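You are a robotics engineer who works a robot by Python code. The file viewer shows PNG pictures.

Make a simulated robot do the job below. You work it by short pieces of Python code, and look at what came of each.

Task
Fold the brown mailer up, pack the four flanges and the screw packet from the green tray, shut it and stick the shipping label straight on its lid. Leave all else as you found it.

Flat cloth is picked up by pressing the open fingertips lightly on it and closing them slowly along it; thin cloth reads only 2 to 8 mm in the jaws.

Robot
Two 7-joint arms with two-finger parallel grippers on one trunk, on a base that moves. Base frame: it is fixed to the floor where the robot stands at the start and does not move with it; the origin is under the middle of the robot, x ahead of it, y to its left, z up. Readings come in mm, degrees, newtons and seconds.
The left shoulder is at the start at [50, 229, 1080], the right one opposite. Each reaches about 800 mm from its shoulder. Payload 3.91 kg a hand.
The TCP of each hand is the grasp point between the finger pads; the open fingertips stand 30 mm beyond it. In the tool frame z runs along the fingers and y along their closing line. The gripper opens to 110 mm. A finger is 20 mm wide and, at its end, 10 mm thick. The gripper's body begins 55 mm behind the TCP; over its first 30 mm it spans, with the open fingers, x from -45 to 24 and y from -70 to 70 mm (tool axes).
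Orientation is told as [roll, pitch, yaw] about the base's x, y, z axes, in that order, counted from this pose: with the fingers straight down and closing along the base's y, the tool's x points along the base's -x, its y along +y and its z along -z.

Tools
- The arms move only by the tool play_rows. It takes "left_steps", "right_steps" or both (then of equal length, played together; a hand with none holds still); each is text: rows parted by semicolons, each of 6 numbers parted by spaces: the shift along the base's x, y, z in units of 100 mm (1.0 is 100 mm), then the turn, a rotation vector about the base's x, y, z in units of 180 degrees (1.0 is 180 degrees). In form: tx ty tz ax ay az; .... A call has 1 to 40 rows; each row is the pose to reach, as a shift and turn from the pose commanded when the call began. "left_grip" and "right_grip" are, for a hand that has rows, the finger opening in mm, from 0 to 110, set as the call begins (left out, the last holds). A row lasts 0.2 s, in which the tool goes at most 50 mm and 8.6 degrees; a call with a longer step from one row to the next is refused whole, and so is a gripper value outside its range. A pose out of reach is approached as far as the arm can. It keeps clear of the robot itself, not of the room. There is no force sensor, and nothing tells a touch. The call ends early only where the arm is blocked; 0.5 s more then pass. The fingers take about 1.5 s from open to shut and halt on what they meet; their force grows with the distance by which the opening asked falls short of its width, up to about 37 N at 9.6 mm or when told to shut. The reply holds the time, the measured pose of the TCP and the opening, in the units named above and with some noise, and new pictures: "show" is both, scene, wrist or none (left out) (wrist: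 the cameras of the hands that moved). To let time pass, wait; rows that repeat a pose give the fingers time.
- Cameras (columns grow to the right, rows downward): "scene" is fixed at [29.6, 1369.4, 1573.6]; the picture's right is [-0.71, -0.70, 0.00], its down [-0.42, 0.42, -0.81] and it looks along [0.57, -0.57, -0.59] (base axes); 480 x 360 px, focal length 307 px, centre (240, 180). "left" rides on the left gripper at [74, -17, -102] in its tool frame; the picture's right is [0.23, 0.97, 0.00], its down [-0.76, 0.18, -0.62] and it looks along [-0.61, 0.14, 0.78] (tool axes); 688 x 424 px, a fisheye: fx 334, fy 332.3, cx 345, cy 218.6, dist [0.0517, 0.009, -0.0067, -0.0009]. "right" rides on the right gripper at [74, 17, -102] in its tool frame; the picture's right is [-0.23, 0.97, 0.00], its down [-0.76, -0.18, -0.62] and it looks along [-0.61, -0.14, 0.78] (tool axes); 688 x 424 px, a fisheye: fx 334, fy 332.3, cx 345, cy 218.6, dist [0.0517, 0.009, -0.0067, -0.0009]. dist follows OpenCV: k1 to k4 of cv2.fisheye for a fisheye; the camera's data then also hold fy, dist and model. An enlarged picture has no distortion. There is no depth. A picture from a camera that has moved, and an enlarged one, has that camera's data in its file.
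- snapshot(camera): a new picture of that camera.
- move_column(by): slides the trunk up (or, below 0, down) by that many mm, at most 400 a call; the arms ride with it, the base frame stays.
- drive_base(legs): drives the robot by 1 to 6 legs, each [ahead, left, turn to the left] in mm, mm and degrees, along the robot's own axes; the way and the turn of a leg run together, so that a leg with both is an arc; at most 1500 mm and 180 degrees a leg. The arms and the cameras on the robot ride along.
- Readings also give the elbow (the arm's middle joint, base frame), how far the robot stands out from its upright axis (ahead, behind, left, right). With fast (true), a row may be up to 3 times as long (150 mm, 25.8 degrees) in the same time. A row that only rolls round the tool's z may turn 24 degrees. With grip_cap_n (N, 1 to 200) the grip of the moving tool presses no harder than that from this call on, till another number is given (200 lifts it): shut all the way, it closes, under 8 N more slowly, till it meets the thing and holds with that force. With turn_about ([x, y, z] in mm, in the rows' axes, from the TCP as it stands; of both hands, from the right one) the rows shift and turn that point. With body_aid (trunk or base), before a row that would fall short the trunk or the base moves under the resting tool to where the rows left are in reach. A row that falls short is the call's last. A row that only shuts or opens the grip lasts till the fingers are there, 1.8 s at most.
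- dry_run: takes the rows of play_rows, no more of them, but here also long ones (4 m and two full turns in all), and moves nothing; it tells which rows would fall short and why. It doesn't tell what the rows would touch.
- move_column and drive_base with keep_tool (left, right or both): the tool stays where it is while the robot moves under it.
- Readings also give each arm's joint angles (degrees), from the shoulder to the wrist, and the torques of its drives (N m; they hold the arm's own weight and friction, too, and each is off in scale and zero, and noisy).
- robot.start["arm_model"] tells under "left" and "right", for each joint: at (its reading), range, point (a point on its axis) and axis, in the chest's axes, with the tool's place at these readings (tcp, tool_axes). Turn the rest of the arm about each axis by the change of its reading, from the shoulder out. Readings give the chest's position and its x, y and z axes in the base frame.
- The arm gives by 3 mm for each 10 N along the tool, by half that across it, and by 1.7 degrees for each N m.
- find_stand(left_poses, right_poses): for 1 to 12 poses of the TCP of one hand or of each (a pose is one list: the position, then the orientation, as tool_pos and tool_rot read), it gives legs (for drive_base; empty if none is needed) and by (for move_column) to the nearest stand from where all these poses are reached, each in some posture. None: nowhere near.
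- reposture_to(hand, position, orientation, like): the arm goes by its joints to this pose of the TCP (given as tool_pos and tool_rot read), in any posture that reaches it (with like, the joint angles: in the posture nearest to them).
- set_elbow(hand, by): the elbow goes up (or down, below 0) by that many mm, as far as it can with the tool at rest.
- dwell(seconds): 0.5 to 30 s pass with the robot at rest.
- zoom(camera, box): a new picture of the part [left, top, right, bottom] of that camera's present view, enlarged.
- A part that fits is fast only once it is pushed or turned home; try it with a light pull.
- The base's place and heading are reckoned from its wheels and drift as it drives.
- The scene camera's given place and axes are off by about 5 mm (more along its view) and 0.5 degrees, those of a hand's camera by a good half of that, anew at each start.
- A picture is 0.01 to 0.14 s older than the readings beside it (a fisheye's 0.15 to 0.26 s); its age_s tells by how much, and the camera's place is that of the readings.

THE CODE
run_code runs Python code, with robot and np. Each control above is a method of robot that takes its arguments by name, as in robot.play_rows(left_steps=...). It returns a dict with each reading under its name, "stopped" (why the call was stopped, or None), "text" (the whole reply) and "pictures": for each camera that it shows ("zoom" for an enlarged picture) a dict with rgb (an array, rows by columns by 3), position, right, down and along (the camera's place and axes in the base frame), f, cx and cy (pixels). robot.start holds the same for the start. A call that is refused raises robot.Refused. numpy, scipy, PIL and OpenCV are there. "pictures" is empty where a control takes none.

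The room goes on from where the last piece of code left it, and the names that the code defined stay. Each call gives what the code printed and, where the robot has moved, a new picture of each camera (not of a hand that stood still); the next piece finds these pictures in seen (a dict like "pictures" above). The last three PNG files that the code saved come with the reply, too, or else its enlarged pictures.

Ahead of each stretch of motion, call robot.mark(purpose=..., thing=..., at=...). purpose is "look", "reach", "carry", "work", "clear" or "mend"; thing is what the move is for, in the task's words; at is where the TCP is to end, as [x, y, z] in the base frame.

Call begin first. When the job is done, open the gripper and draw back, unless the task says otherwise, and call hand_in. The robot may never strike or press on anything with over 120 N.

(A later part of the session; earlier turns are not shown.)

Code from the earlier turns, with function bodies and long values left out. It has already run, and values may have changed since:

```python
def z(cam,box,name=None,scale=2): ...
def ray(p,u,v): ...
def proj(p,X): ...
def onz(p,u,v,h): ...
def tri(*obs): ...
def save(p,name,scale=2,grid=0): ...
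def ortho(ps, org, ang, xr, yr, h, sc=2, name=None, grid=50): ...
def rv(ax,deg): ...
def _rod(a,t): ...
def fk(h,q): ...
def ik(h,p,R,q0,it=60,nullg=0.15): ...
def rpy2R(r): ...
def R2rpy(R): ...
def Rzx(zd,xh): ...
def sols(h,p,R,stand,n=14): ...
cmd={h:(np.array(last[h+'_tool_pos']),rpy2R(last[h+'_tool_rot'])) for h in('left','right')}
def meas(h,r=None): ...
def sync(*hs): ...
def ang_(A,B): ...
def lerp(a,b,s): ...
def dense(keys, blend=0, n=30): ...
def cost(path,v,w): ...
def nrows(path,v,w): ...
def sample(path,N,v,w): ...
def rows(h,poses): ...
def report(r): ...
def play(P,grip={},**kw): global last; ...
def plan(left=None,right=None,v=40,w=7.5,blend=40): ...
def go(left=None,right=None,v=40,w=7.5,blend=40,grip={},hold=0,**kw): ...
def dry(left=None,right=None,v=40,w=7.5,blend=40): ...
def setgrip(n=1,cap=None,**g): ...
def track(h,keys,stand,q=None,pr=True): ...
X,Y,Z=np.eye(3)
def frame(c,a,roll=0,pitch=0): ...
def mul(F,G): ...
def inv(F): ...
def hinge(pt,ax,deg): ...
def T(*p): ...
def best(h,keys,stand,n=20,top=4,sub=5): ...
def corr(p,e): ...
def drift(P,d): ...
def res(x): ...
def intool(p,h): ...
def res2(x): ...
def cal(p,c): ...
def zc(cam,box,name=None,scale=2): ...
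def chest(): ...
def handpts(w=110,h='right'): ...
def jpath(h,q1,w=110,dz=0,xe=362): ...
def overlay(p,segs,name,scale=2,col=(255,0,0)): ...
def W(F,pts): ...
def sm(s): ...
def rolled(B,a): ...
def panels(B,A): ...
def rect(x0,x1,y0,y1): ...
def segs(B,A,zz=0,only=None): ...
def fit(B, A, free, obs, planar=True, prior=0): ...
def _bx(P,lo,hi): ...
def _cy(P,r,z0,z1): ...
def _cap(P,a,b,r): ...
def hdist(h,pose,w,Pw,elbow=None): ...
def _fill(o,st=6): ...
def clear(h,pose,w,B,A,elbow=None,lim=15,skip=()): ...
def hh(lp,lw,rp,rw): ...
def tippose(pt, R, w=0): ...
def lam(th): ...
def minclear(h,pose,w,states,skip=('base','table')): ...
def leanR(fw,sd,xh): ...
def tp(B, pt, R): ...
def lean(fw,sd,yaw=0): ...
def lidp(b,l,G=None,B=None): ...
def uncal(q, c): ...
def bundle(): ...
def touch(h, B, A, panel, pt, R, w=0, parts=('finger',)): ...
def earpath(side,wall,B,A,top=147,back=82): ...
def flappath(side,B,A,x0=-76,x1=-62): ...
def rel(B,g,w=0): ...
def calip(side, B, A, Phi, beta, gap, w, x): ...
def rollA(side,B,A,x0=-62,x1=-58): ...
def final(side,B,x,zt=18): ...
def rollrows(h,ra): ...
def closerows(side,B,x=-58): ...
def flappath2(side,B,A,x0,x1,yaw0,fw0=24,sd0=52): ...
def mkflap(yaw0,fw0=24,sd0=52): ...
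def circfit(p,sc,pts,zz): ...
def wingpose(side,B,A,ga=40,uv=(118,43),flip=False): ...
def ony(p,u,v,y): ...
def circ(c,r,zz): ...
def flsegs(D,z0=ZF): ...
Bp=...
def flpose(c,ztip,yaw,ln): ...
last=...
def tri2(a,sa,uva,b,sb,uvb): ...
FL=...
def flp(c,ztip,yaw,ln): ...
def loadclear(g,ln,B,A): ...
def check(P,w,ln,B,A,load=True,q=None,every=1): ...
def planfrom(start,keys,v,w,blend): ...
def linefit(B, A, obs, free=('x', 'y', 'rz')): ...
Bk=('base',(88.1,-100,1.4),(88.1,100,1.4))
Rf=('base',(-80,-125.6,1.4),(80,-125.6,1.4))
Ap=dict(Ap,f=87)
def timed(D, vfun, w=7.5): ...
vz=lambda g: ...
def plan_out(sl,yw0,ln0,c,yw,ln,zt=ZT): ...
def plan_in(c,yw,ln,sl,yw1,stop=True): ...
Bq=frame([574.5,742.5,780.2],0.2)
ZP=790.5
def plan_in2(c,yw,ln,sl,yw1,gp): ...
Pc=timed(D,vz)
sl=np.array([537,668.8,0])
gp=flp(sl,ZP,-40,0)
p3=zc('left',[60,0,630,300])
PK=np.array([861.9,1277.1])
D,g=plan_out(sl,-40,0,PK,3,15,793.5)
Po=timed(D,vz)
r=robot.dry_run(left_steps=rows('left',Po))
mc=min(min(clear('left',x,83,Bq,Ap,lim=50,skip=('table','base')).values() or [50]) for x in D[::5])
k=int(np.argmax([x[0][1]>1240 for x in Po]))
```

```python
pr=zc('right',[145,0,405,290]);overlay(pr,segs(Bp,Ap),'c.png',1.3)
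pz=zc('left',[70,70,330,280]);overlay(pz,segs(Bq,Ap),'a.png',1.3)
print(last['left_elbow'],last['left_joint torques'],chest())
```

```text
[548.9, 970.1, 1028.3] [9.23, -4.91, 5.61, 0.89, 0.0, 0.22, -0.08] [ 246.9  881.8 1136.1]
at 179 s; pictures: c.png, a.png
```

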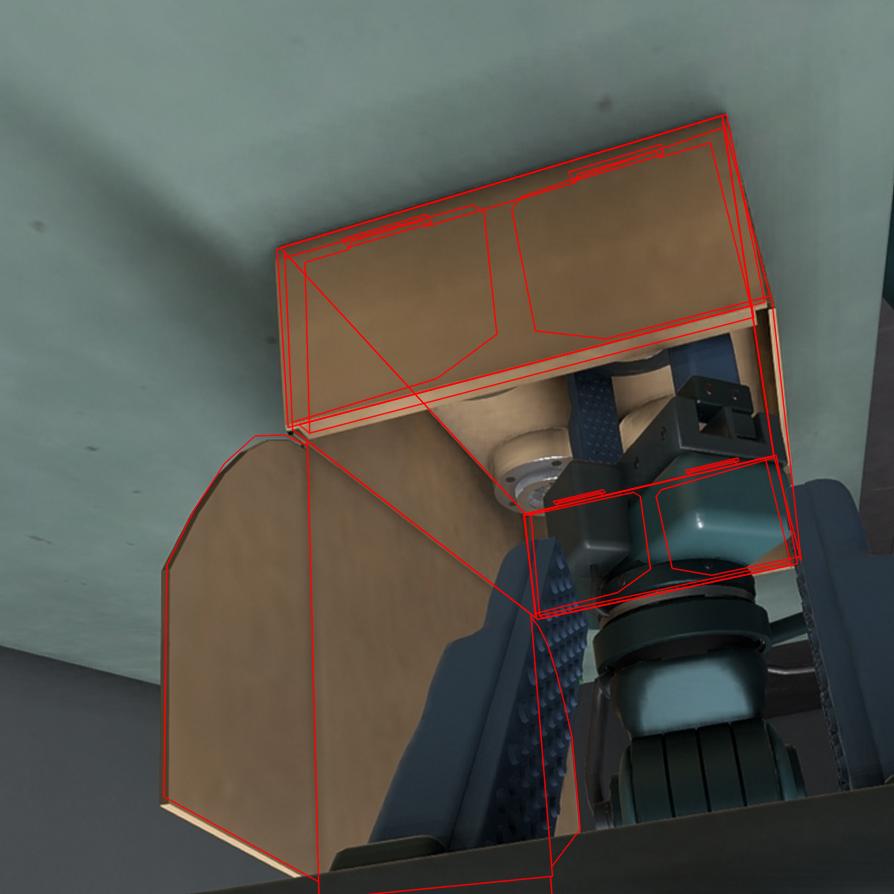

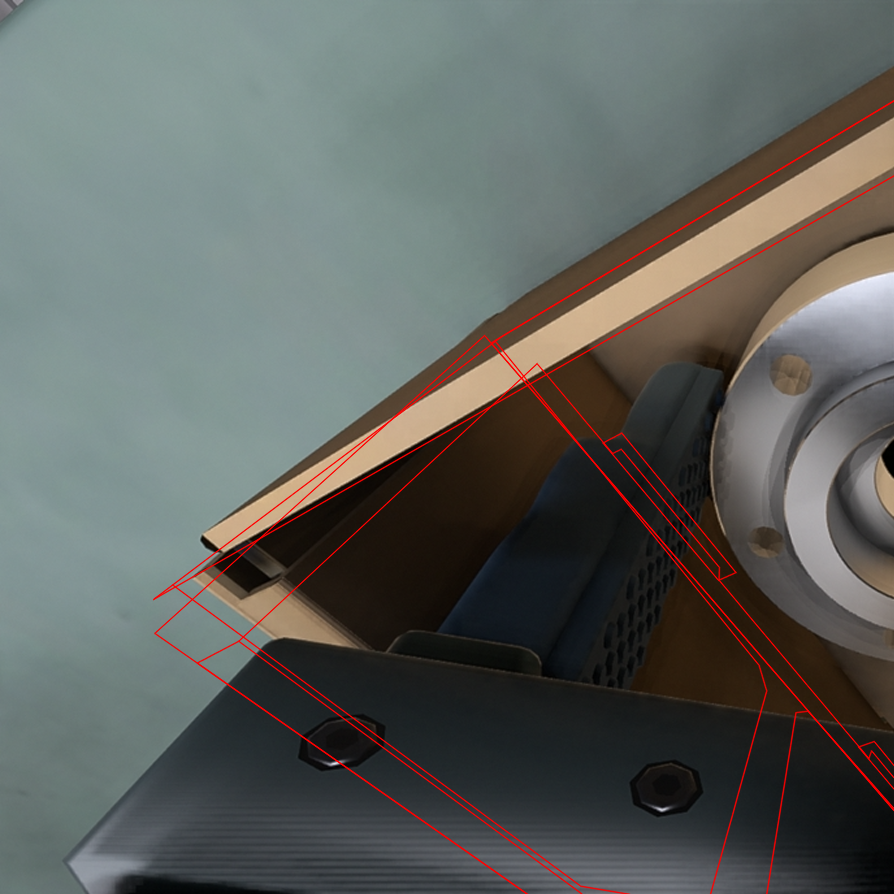

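```python
Ro=('base',(-80,-134.9,79.5),(80,-134.9,79.5));Fo=('base',(-90.9,-100,0),(-90.9,100,0))
B2,A2=linefit(Bq,Ap,[(pz,1.3,*Rf,(593,348)),(pz,1.3,*Rf,(634,397)),(pz,1.3,*Rf,(826,640)),(pz,1.3,*Ro,(196,577)),(pz,1.3,*Ro,(272,636)),(pz,1.3,*Fo,(497,313)),(pz,1.3,*Fo,(880,75)),(p3,1.2,*Bk,(575,570)),(p3,1.2,*Bk,(660,545))])
t=meas('left');tc=t[0]+30*t[1][:,2]
print(W(inv(B2),tc))
c=circfit(p3,1.2,[(330,470),(345,420),(400,393),(460,403),(497,445),(500,490),(465,532),(410,543),(355,522)],tc[2]+11.5);print(c,W(inv(B2),[*c[0][:2],0]))
print(circfit(p3,1.2,[(665,480),(685,525),(720,543),(780,530),(700,430)],803.))
overlay(p3,segs(B2,Ap),'a.png',1.2)
```

```text
res [-0.7 -0.6 -1.7  2.3  2.1 -0.4 -1.8  2.4  1.3] B [568.9 753.1 780.2] 1.55 {}
[-33.89 -82.86  10.6 ]
(array([536.3, 670.5,  37.7]), np.float64(1.0)) [ -34.8   -81.71 -780.2 ]
(array([596.1, 814.5,  46.6]), np.float64(2.3))
at 179 s; pictures: a.png
```

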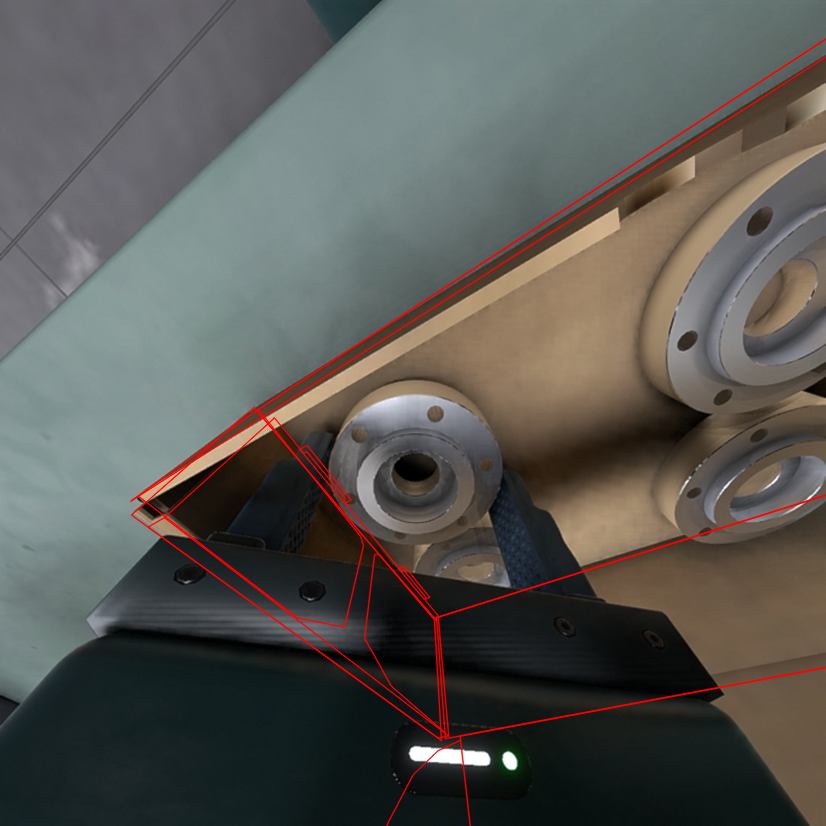

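```python
obs=[(pz,1.3,*Rf,(593,348)),(pz,1.3,*Rf,(634,397)),(pz,1.3,*Rf,(826,640)),(pz,1.3,*Ro,(196,577)),(pz,1.3,*Ro,(272,636)),(pz,1.3,*Fo,(497,313)),(pz,1.3,*Fo,(880,75)),(p3,1.2,*Bk,(575,570)),(p3,1.2,*Bk,(660,545)),(p3,1.2,*Fo,(820,62))]
B3,A3=linefit(Bq,Ap,obs,('x','y','z','rz'))
print(W(inv(B3),[536.3,670.5,784]))
pw=zc('left',[420,0,688,250],'b.png',1)
for zz in(802.5,):
    im=ortho([pw,p3],[0,0],0,(470,680),(590,890),zz,sc=3.3,name='a.png',grid=20)
```

```text
res [-0.3  0.1  0.3  0.  -0.1 -0.1  0.2  0.2 -0.2 -0.2] B [572.8 747.9 775. ] 0.21 {}
[-36.82 -77.31   9.03]
at 179 s; pictures: b.png, a.png
```

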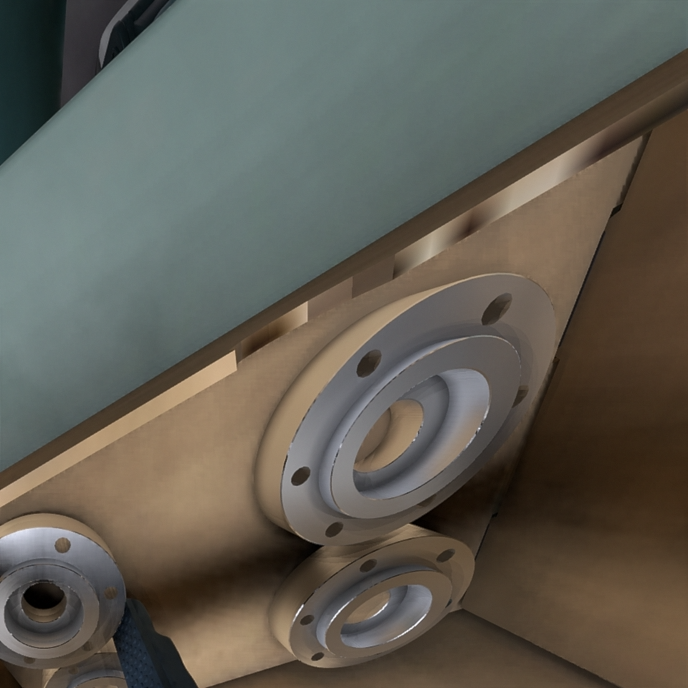

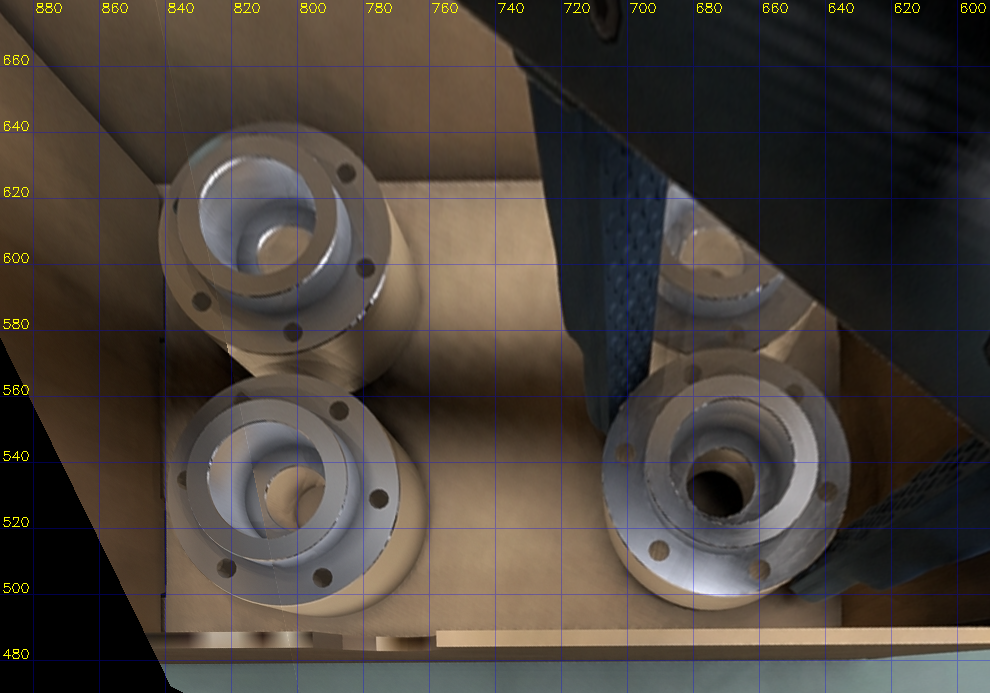

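```python
sl=np.array([536.5,674.5,0]);gp=flp(sl,783.5,-40,0)
play({'left':[lerp(cmd['left'],gp,.6),gp]})
p3=zc('left',[60,0,630,300]);pw=zc('left',[420,0,688,250])
t=meas('left');tc=t[0]+30*t[1][:,2];print(tc,last['left_joint torques'])
im=ortho([pw,p3],[0,0],0,(470,680),(590,890),tc[2]+11.7,sc=3.3,name='a.png',grid=20)
```

```text
t 180.0 stopped None
  left [536.2 671.7 820. ] err [-0.3 -2.8  6.5] 0.6deg w 75.5 q [ 67 -23 -94  73  68 -88  56]
  right [ 514.4  482.5 1009.6] err [-0.3  0.  -0.1] 0.1deg w 40.2 q [105 109 -97 114 128 -94 -80]
[536.41 671.46 790.  ] [5.03, -0.88, -0.13, -0.66, 0.65, -0.72, -0.01]
at 180 s; pictures: scene, a.png
```

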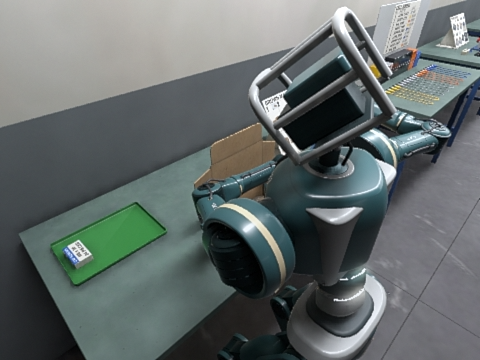

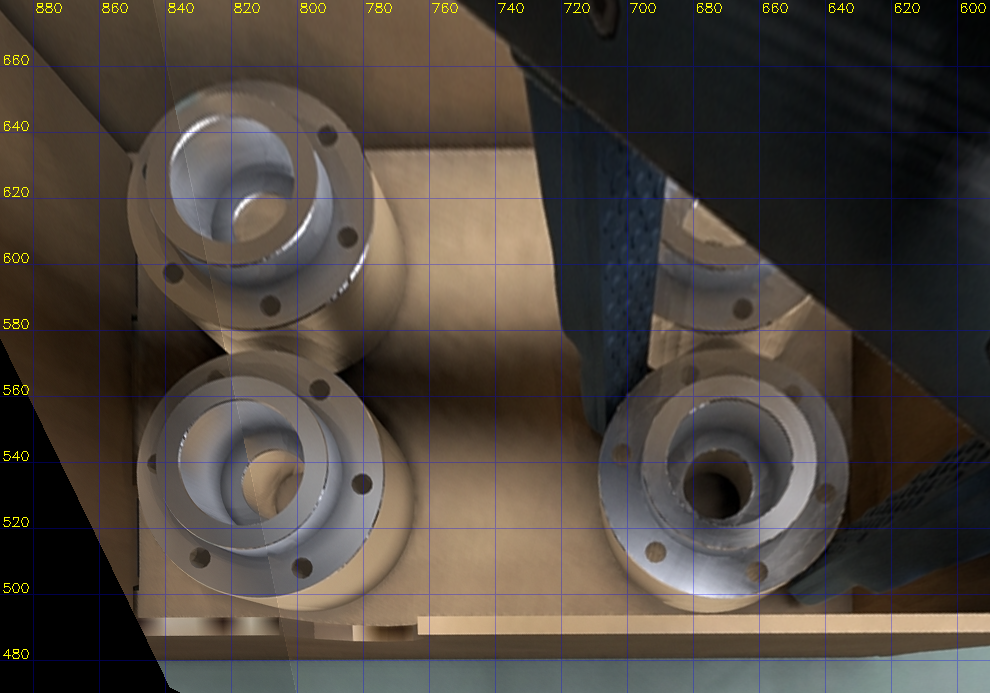

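```python
sl=np.array([536.5,672.5,0]);gr=flp(sl,790.5,-40,0)
robot.mark(purpose='clear',thing='fourth flange',at=[round(float(x)) for x in gr[0]])
play({'left':[gr,gr]},{'left':82})
D,g=plan_out(sl,-40,0,PK,3,15,793.5);Po=timed(D,vz)
robot.mark(purpose='reach',thing='screw packet in the green tray',at=[round(float(x)) for x in g[0]])
k=len(Po)-3
print([x[0].round().tolist() for x in Po[k-2:]])
play({'left':Po[:k]})
pz=zc('left',[200,0,500,230])
im=ortho([pz],[0,0],0,(790,940),(1220,1345),808,sc=5,name='a.png',grid=10)
pr=zc('right',[145,0,405,290]);overlay(pr,segs(Bp,Ap),'c.png',1.3)
```

```text
t 180.7 stopped None
  left [537.5 673.5 820.1] err [ 1.   1.  -0.4] 0.4deg w 82.2 q [ 67 -23 -94  73  68 -89  56]
  right [ 514.8  482.6 1009.7] err [0.1 0.1 0. ] 0.1deg w 40.2 q [105 109 -97 114 128 -94 -80]
[[788.0, 1253.0, 894.0], [826.0, 1267.0, 885.0], [852.0, 1276.0, 863.0], [855.0, 1277.0, 835.0], [856.0, 1277.0, 822.0]]
t 185.1 stopped None
  left [ 824.4 1265.2  886.4] err [-1.3 -1.6  1.8] 0.4deg w 82.2 q [ 70  53 -71  74  73 -76  21]
  right [ 514.8  482.6 1009.6] err [ 0.1  0.1 -0.1] 0.1deg w 40.2 q [105 109 -98 114 128 -93 -81]
at 185 s; pictures: scene, left, a.png, c.png
```

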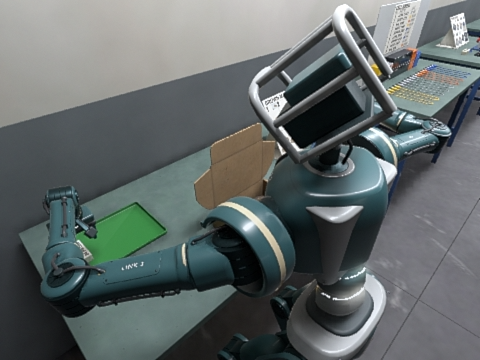

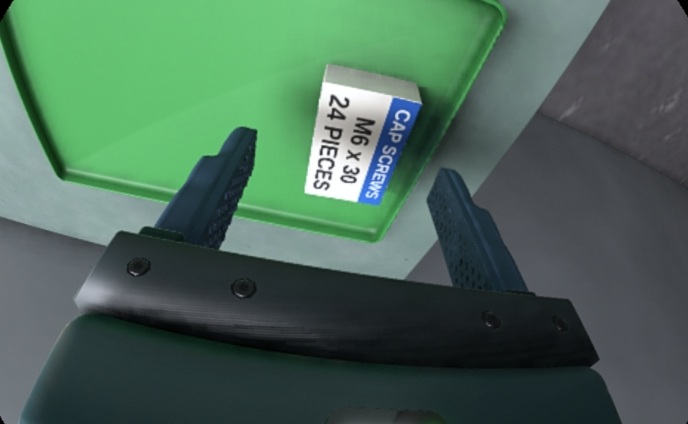

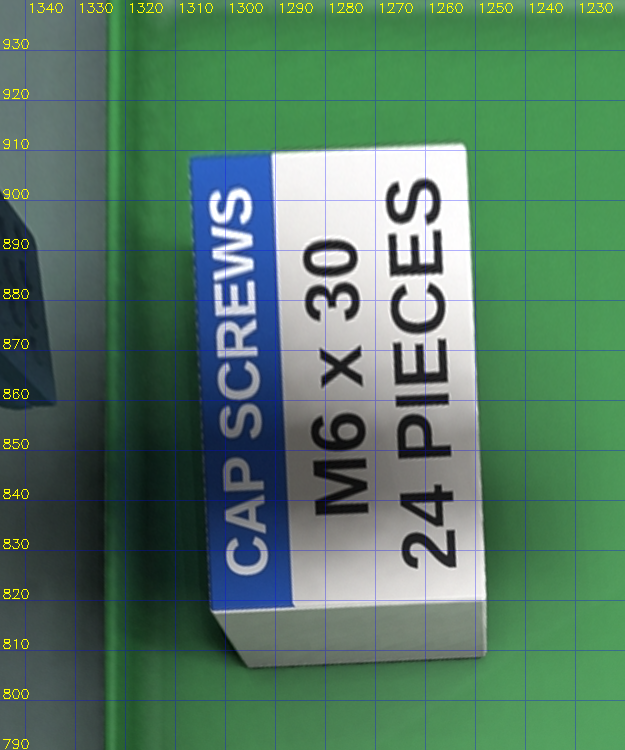

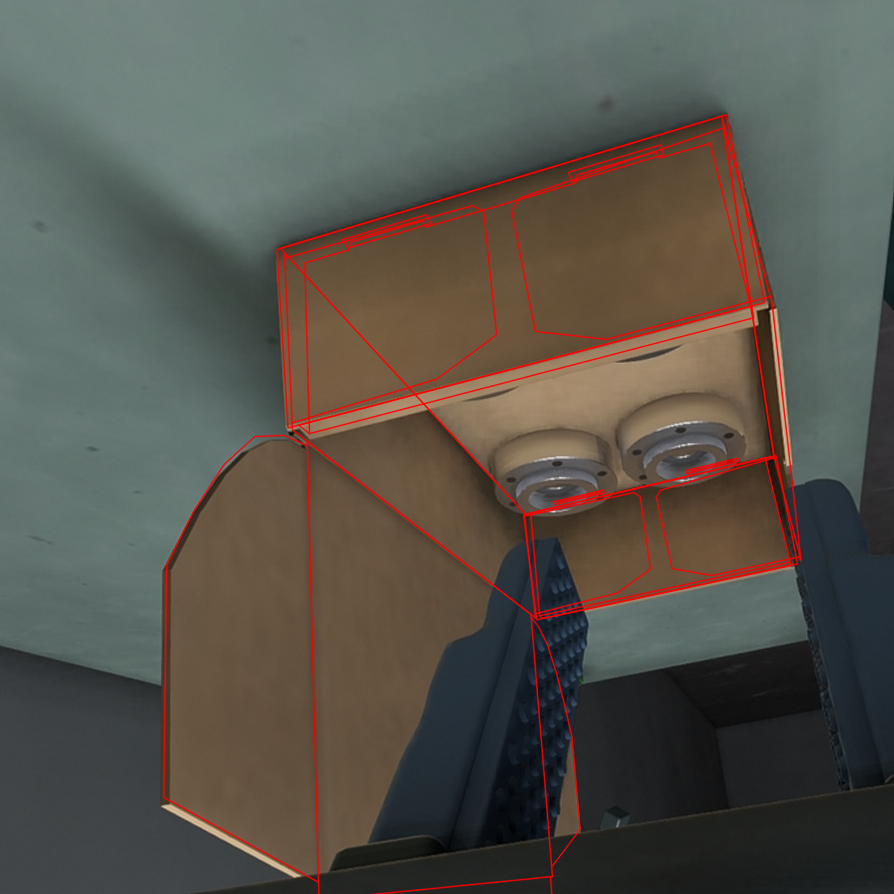

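```python
PK=np.array([862.7,1277.2]);g=flp(PK,793.5,2.7,15)
go(left=[flp(PK-[3,0],835,2.7,15),g],v=24,blend=15,grip={'left':67})
setgrip(n=1,cap=22,left=0)
print(last['left_width'])
sl=np.array([575.5,741.8,0]);gp=flp(sl,791.5,0.2,15)
if 50<last['left_width']<58:
    keys=[flp(PK-[4,0],856,2.7,15),flp([715,1160],890,2,15),flp([572,1020],902,1,15),flp([570,800],900,.5,15),flp(sl[:2]-[2,0],872,.2,15)]
    Pc=timed(dense([cmd['left']]+keys,45),vz)
    check(Pc,55,15,Bq,Ap,every=2)
    r=robot.dry_run(left_steps=rows('left',Pc+[gp]));print(r['text'][:200])
    if 'every row' in r['text']:
        robot.mark(purpose='carry',thing='screw packet, into the mailer',at=[round(float(x)) for x in gp[0]])
        play({'left':Pc})
        p3=zc('left',[60,0,630,300]);overlay(p3,segs(Bq,Ap)+flsegs({0:(536.5,671),1:(536.5,811),2:(617.5,813.5),3:(616.5,671.5)},784.5),'a.png',1.5)
```

```text
t 186.6 stopped None
  left [ 857.3 1277.5  822.5] err [0.9 0.6 0. ] 0.2deg w 67.0 q [ 68  45 -74  58  73 -67  16]
  right [ 514.8  482.6 1009.9] err [0.1 0.1 0.2] 0.1deg w 40.2 q [105 109 -97 114 128 -94 -80]
t 187.5 stopped None
  left [ 857.  1277.4  822.5] err [0.6 0.5 0. ] 0.2deg w 54.5 q [ 68  45 -74  58  73 -67  16]
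  right [ 514.9  482.6 1009.6] err [ 0.2  0.1 -0.1] 0.1deg w 40.2 q [105 109 -97 114 128 -94 -80]
54.5
0 [ 863. 1277.  807.] (99, '') (372, 'wL') mg 46 e 0 hh 755
2 [ 839. 1260.  859.] (99, '') (334, 'wL') mg 39 e 0 hh 729
4 [ 775. 1208.  876.] (99, '') (258, 'wL') mg 36 e 0 hh 662
6 [ 708. 1151.  890.] (99, '') (184, 'wL') mg 28 e 0 hh 593
8 [ 645. 1090.  896.] (99, '') (121, 'wL') mg 14 e 0 hh 524
10 [ 585. 1025.  901.] (99, '') (87, 'wL') mg 4 e 0 hh 457
12 [573. 938. 901.] (99, '') (41, 'rL') mg 11 e 0 hh 371
14 [572. 849. 900.] (99, '') (33, 'iL') mg 24 e 0 hh 282
16 [574. 764. 882.] (99, '') (55, 'front') mg 15 e 0 hh 197
17 [575. 742. 872.] (99, '') (53, 'back') mg 11 e 0 hh 175
every row is in reach
t 191.6 stopped None
  left [568.  743.  902.2] err [0.8 1.2 1.2] 0.2deg w 54.7 q [ 80 -11 -92  97  66 -95 108]
  right [ 515.   482.6 1009.6] err [ 0.3  0.1 -0.1] 0.1deg w 40.2 q [105 109 -97 114 128 -94 -80]
at 192 s; pictures: scene, left, a.png
```

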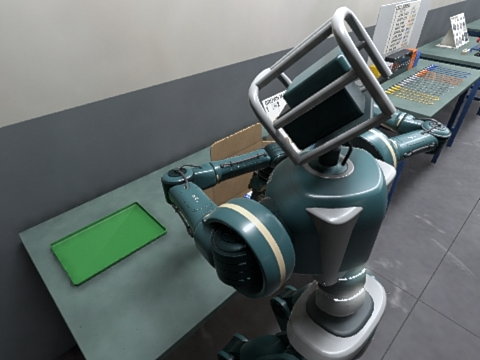

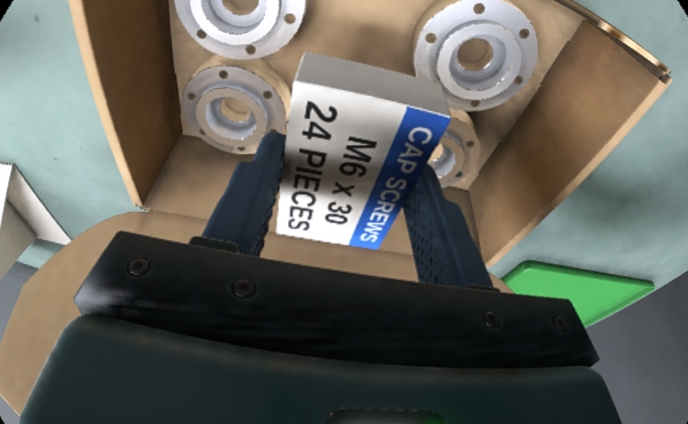

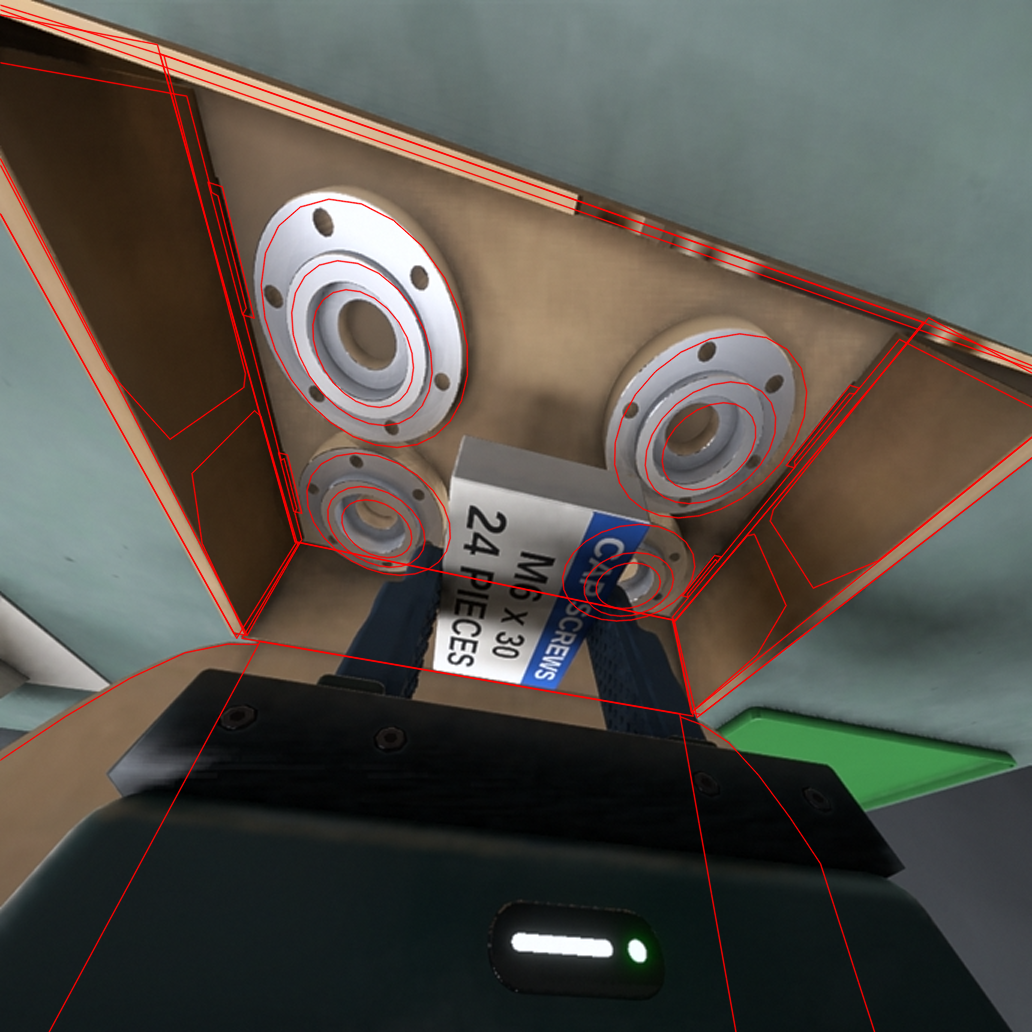

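```python
sl=np.array([574.3,739.8,0]);gp=flp(sl,791,0.2,15)
play({'left':plan([gp],None,20,7.5,20)['left']})
p3=zc('left',[60,0,630,300]);t=meas('left');tc=t[0]+30*t[1][:,2];print(tc,last['left_joint torques'])
im=ortho([p3],[0,0],0,(470,680),(600,880),803,sc=3.3,name='a.png',grid=20)
```

```text
t 193.1 stopped None
  left [567.9 738.5 821.5] err [-0.1 -1.3  1.5] 0.2deg w 54.6 q [  73  -12 -101   92   59  -88  107]
  right [ 514.7  482.7 1009.9] err [0.  0.2 0.2] 0.0deg w 40.2 q [105 109 -97 114 128 -94 -80]
[575.66 738.5  792.52] [8.07, -3.16, 4.21, -0.03, 0.12, 0.26, -0.05]
at 193 s; pictures: scene, left, a.png
```

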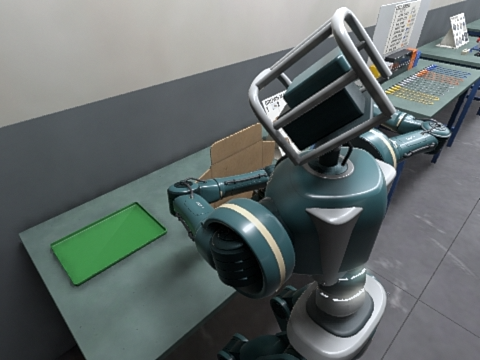

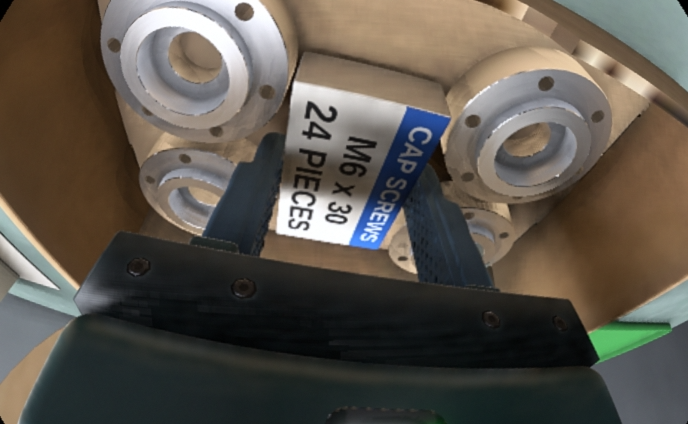

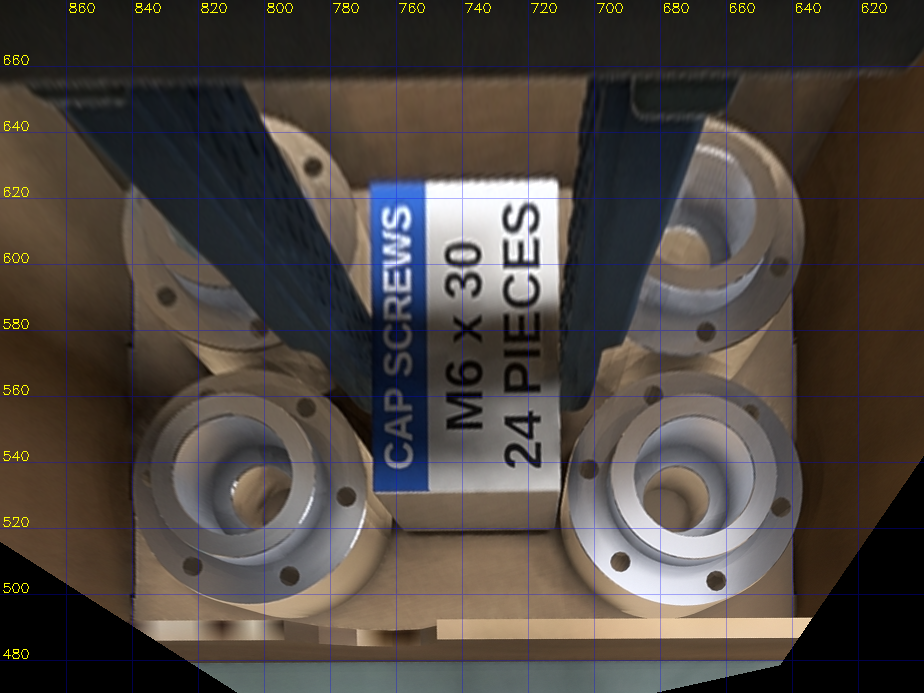

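```python
gp2=flp(sl+[0,1,0],787,0.2,15)
play({'left':[gp2]})
p3=zc('left',[60,0,630,300]);t=meas('left');tc=t[0]+30*t[1][:,2];print(tc,last['left_joint torques'])
im=ortho([p3],[0,0],0,(470,680),(600,880),tc[2]+10,sc=3.3,name='a.png',grid=20)
```

```text
t 193.6 stopped None
  left [567.8 738.4 821.3] err [-0.2 -2.4  5.3] 0.2deg w 54.6 q [  73  -12 -101   92   59  -88  107]
  right [ 514.4  482.7 1009.7] err [-0.3  0.2  0. ] 0.0deg w 40.2 q [105 109 -97 114 128 -94 -80]
[575.61 738.45 792.34] [5.88, -1.93, 1.32, -0.74, 0.44, 0.35, 0.02]
at 194 s; pictures: scene, a.png
```

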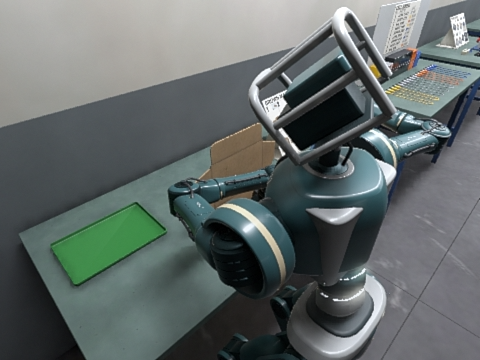

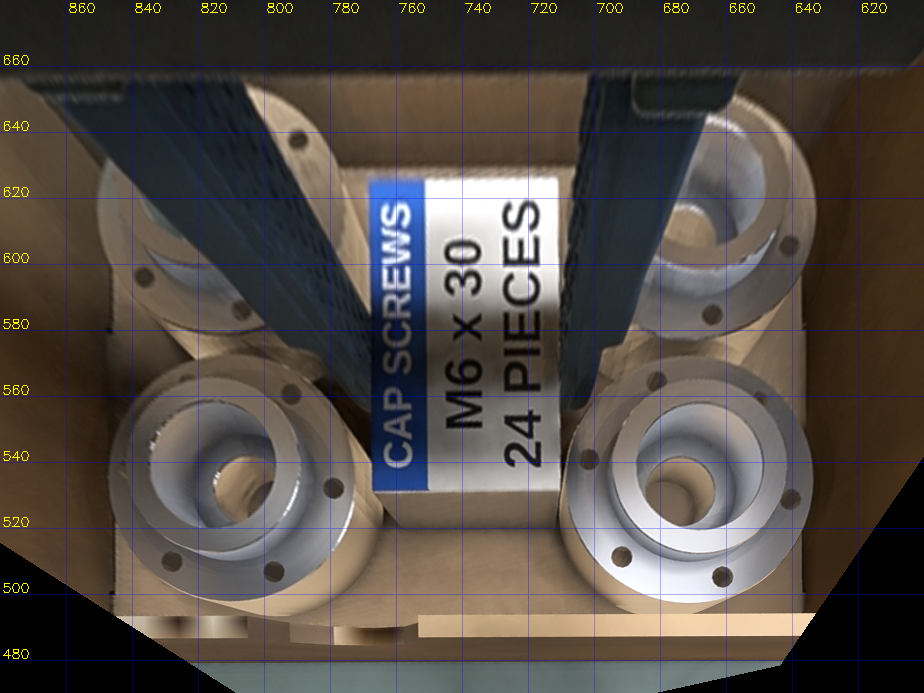

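```python
gr=flp(sl+[0,-.5,0],792.5,0.2,15)
RwL=wingpose('L',Bq,dict(Ap,l=0,b=90))[1]
up=flp(sl[:2]-[10,0],890,0.2,15)
Lpark=(np.array([585,1075,1005.]),RwL)
D=dense([gr,up,(np.array([555,930,975.]),lerp(up,Lpark,.5)[1]),Lpark],45);Po=timed(D,vz)
check(Po,62,15,Bq,Ap,load=False,every=2)
r=robot.dry_run(left_steps=rows('left',Po));print(r['text'][:200])
if 'every row' in r['text']:
    robot.mark(purpose='clear',thing='screw packet',at=[round(float(x)) for x in Lpark[0]])
    play({'left':[gr,gr]},{'left':62},grip_cap_n=200)
    play({'left':Po})
    pr=zc('right',[145,0,405,290]);overlay(pr,segs(Bp,Ap),'c.png',1.3)
```

```text
0 [574. 739. 806.] (99, '')  mg 12 e 0 hh 179
2 [568. 744. 871.] (99, '')  mg 12 e 0 hh 178
4 [566. 799. 909.] (99, '')  mg 26 e 0 hh 239
6 [565. 855. 928.] (99, '')  mg 12 e 0 hh 308
8 [565. 910. 945.] (99, '')  mg 3 e 0 hh 367
10 [570. 956. 958.] (99, '')  mg 1 e 0 hh 419
12 [577. 999. 968.] (99, '')  mg 5 e 0 hh 470
14 [ 583. 1043.  979.] (99, '')  mg 13 e 0 hh 523
15 [ 585. 1056.  982.] (99, '')  mg 16 e 0 hh 538
every row is in reach
t 194.4 stopped None
  left [568.9 738.6 820.2] err [ 0.9 -0.7 -1.3] 0.2deg w 61.8 q [  73  -12 -101   92   59  -88  107]
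  right [ 514.9  482.6 1009.7] err [0.2 0.1 0. ] 0.0deg w 40.2 q [105 109 -97 114 128 -94 -80]
t 198.1 stopped None
  left [ 584.6 1077.4 1005. ] err [-0.4  2.4  0. ] 0.5deg w 61.8 q [ 78  79 -74 128 119 -65 -46]
  right [ 514.9  482.6 1009.6] err [ 0.2  0.1 -0.1] 0.0deg w 40.2 q [104 109 -97 114 129 -94 -80]
at 198 s; pictures: scene, left, c.png
```

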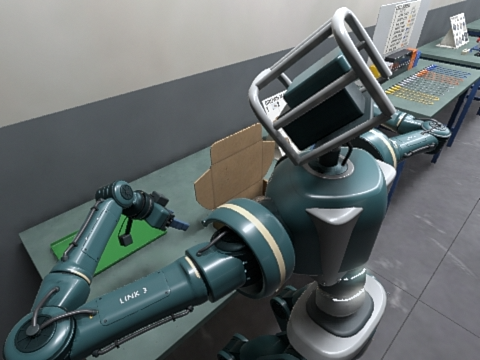

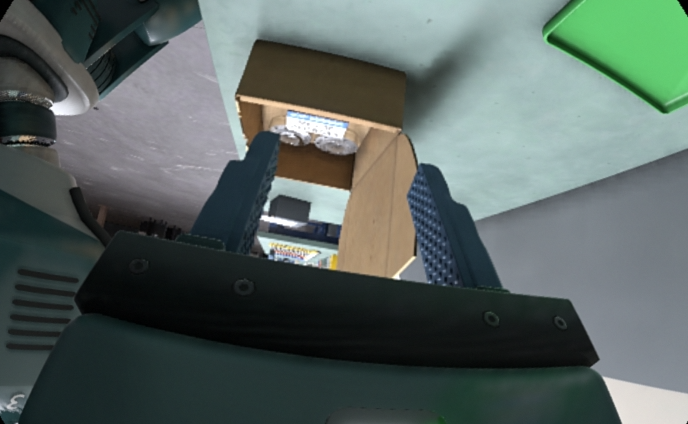

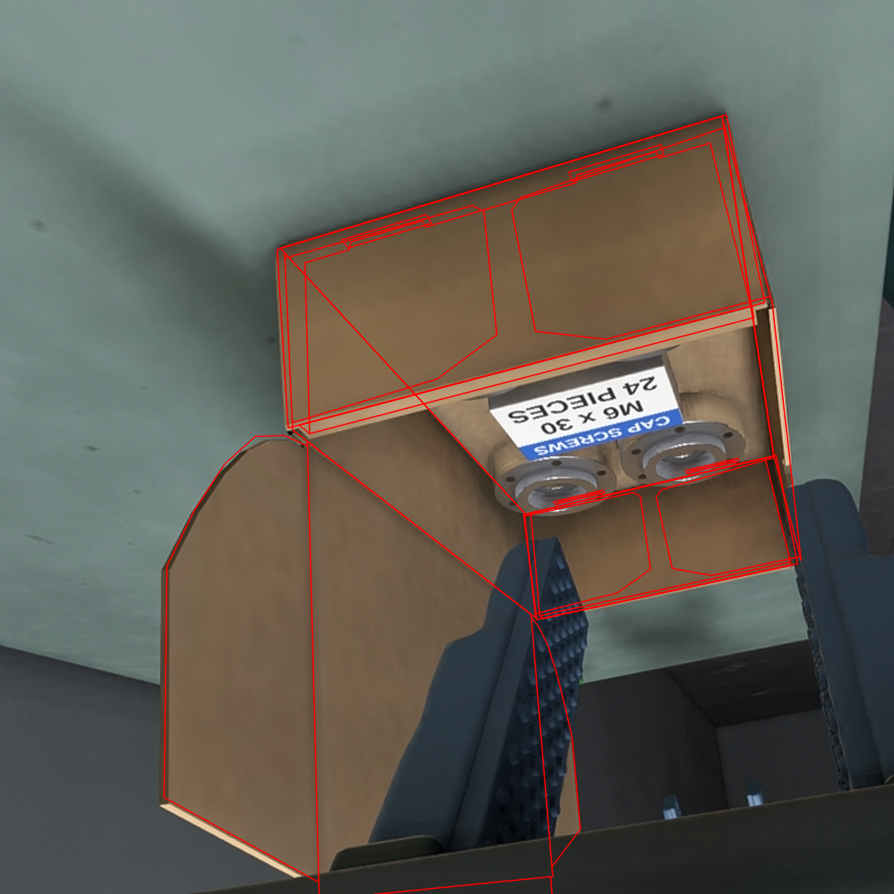

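```python
UV=(108,44);GA=42
def wingseq(side,B,A,th=48,top=99):
    l0=A['l'];K=[(w,l0+(1-l0)*w/top) for w in np.linspace(A.get('w'+side,0),top,14)]
    K+=[(np.interp(l,[1,28,th],[top,top,92]),l) for l in np.linspace(1,th+90-A['b'],9)[1:]]
    out=[]
    for w,l in K:
        A2=dict(A,l=l,wL=w,wR=w);out.append((wingpose(side,B,A2,GA,UV),A2))
    return out
WJ=62
def calpose(B,A,beta=None,d=45,w=WJ,y=0,gap=0):
    # front finger's inner tip edge on the flap at d; pitch beta (or so that the rear finger is 'gap' off the lid)
    F=panels(B,A);p=W(F['tuck'],[343+d,y,-1.4]);n=-F['lid'][1][:,2];p0=W(F['lid'],[343,y,-1.4])
    def mk(be):
        R=B[1]@rv(Y,-be)@lean(0,0,90);c=B[1]@rv(Y,-be)@X
        return (p+c*w/2-30*R[:,2],R),(p+c*w-p0)@n
    if beta is None:
        from scipy.optimize import brentq
        th=A['b']+A['l']-90;beta=brentq(lambda b:mk(b)[1]-gap,th-89,th+5)
    g,h=mk(beta);return g,beta,h
def presspose(B,A,d2,beta,w=WJ,y=0,deep=0):
    F=panels(B,A);p=W(F['lid'],[343-d2,y,-1.4+deep]);R=B[1]@rv(Y,-beta)@lean(0,0,90);c=B[1]@rv(Y,-beta)@X
    return (p-c*w/2-30*R[:,2],R)
A0=dict(Ap,l=-1.3,wL=0,wR=0,t=0)
st=np.array([62,742,1140.])
for side,h in(('L','left'),('R','right')):
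    S=wingseq(side,Bq,A0)
    for g,A in S[::3]: print(h,round(A['w'+side]),round(A['l']),g[0].round(),clear(h,g,3,Bq,A,lim=25,skip=('w'+side,)))
A1=S[-1][1];gL=wingseq('L',Bq,A0)[-1][0]
print('hh',min(hh(a[0],3,b[0],3) for a,b in zip(wingseq('L',Bq,A0),S)))
K=[]
for t in(0,20,40,60,80,90,103):
    A2=dict(A1,t=t);g,be,hgt=calpose(Bq,A2,np.interp(t,[0,103],[0,calpose(Bq,dict(A1,t=103))[1]]));K.append(g)
    print('t',t,g[0].round(),round(be),round(hgt,1),clear('right',g,WJ,Bq,A2,lim=15),'L',clear('left',gL,3,Bq,A2,lim=15,skip=('wL',)),hh(gL,3,g,WJ))
for th in(56,64,71):
    A2=dict(A1,t=103,l=th+1);g,be,hgt=calpose(Bq,A2);K.append(g);print('th',th,g[0].round(),round(be),clear('right',g,WJ,Bq,A2,lim=15),W(inv(Bq),W(panels(Bq,A2)['tuck'],[415,0,0])).round(1))
c=Bq[1]@rv(Y,-be)@X;d2=343-W(inv(panels(Bq,A2)['lid']),g[0]+30*g[1][:,2]+c*WJ/2)[0];print('d2',d2)
K.append(presspose(Bq,dict(A2,l=91,t=90),d2,0))
best('right',K,st,n=12,top=2,sub=2);
```

```text
left 0 -1 [670. 929. 989.] {}
left 23 -1 [644. 924. 990.] {}
left 46 0 [622. 909. 990.] {}
left 69 0 [607. 888. 990.] {}
left 91 1 [601. 863. 989.] {}
left 99 13 [576. 854. 973.] {}
left 98 31 [545. 856. 940.] {}
left 92 49 [525. 862. 898.] {'body-front': 18, 'body-efL': 20, 'finger-sL': 24, 'body-sL': 18, 'body-rL': 22, 'body-iL': 22, 'cam-table': 20}
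right 0 -1 [671. 557. 989.] {}
right 23 -1 [645. 562. 990.] {}
right 46 0 [623. 576. 990.] {}
right 69 0 [608. 597. 990.] {}
right 91 1 [602. 622. 989.] {}
right 99 13 [577. 631. 973.] {}
right 98 31 [546. 629. 940.] {}
right 92 49 [526. 623. 898.] {'body-front': 18, 'body-efR': 20, 'finger-sR': 24, 'body-sR': 18, 'body-rR': 22, 'body-iR': 22, 'cam-table': 20}
hh 83
t 0 [ 534.  742. 1037.] 0 41.5 {'finger-tuck': -4} L {} 100
t 20 [ 525.  742. 1024.] 1 26.8 {'finger-tuck': -3} L {} 88
t 40 [ 520.  742. 1010.] 2 13.9 {'finger-lid': 14, 'finger-tuck': -1} L {} 76
t 60 [521. 742. 995.] 3 4.2 {'finger-lid': 4, 'finger-tuck': 1} L {'body-tuck': 8} 66
t 80 [528. 742. 981.] 4 -0.8 {'finger-lid': 1, 'finger-tuck': 1} L {'body-tuck': 9} 60
t 90 [533. 742. 976.] 5 -1.3 {'finger-lid': 0, 'finger-tuck': 2} L {'finger-tuck': 12, 'body-tuck': 14} 60
t 103 [540. 742. 970.] 5 0.0 {'finger-lid': 1, 'finger-tuck': 1} L {'finger-tuck': 4} 62
th 56 [526. 742. 951.] 13 {'finger-lid': 1, 'finger-tuck': 1} [-80.    0.  109.1]
th 64 [515. 742. 931.] 21 {'finger-lid': 1, 'finger-tuck': 1} [-82.6   0.   85. ]
th 71 [507. 742. 912.] 28 {'finger-front': 8, 'finger-lid': 1, 'finger-tuck': 1} [-82.1   0.   63.9]
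d2 50.80796029682847
  margin 23 err 0 [104, 12, -93, 82, 103, -92, -21] [99, 13, -97, 88, 94, -84, -16] [88, 13, -99, 89, 88, -81, -14]
  margin 0 err 44 [111, 11, -103, 82, -69, 85, 157] [111, 10, -112, 88, -72, 72, 162] [68, 12, -73, 89, -112, 101, 161]
at 198 s; pictures: none, as the robot has not moved
```

```python
UV=(106,44);GA=46
S=wingseq('L',Bq,A0,45);A1=S[-1][1];gL=S[-1][0]
print([clear('left',gL,3,Bq,dict(A1,t=t),lim=25,skip=('wL',)) for t in(0,60,80,103)])
print([clear('left',g,3,Bq,A,lim=25,skip=('wL',)) for g,A in S[::4]])
robot.mark(purpose='reach',thing='wings of the mailer lid',at=[400,938,1005])
last=robot.drive_base(legs=[[-185,-139,0]]);sync();print(last['robot x, y, heading'],last['stopped'],chest(),cmd['left'][0],cmd['right'][0])
pl=zc('left',[250,0,620,300]);overlay(pl,segs(Bq,A0),'a.png',1.3)
pr=zc('right',[100,60,360,310]);overlay(pr,segs(Bq,A0),'c.png',1.3)
ps=zc('scene',[180,110,320,260]);overlay(ps,segs(Bq,A0),'b.png',2)
```

```text
[{'body-front': 18, 'body-efL': 21, 'body-sL': 18, 'body-rL': 21, 'body-iL': 21, 'cam-table': 22}, {'body-front': 18, 'body-tuck': 16, 'body-efL': 21, 'body-sL': 18, 'body-rL': 21, 'body-iL': 21, 'cam-table': 22}, {'body-front': 18, 'body-tuck': 10, 'body-efL': 21, 'body-sL': 18, 'body-rL': 21, 'body-iL': 21, 'cam-table': 22}, {'body-front': 18, 'finger-tuck': 9, 'body-efL': 21, 'body-sL': 18, 'body-rL': 21, 'body-iL': 21, 'cam-table': 22}]
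[{}, {}, {}, {}, {}, {}]
[55.6, 738.8, 0.0] None [  57.7  740.9 1136. ] [ 397.3  934.4 1006.1] [ 325.1  340.7 1010.4]
at 200 s; pictures: scene, right, left, a.png, c.png, b.png
```

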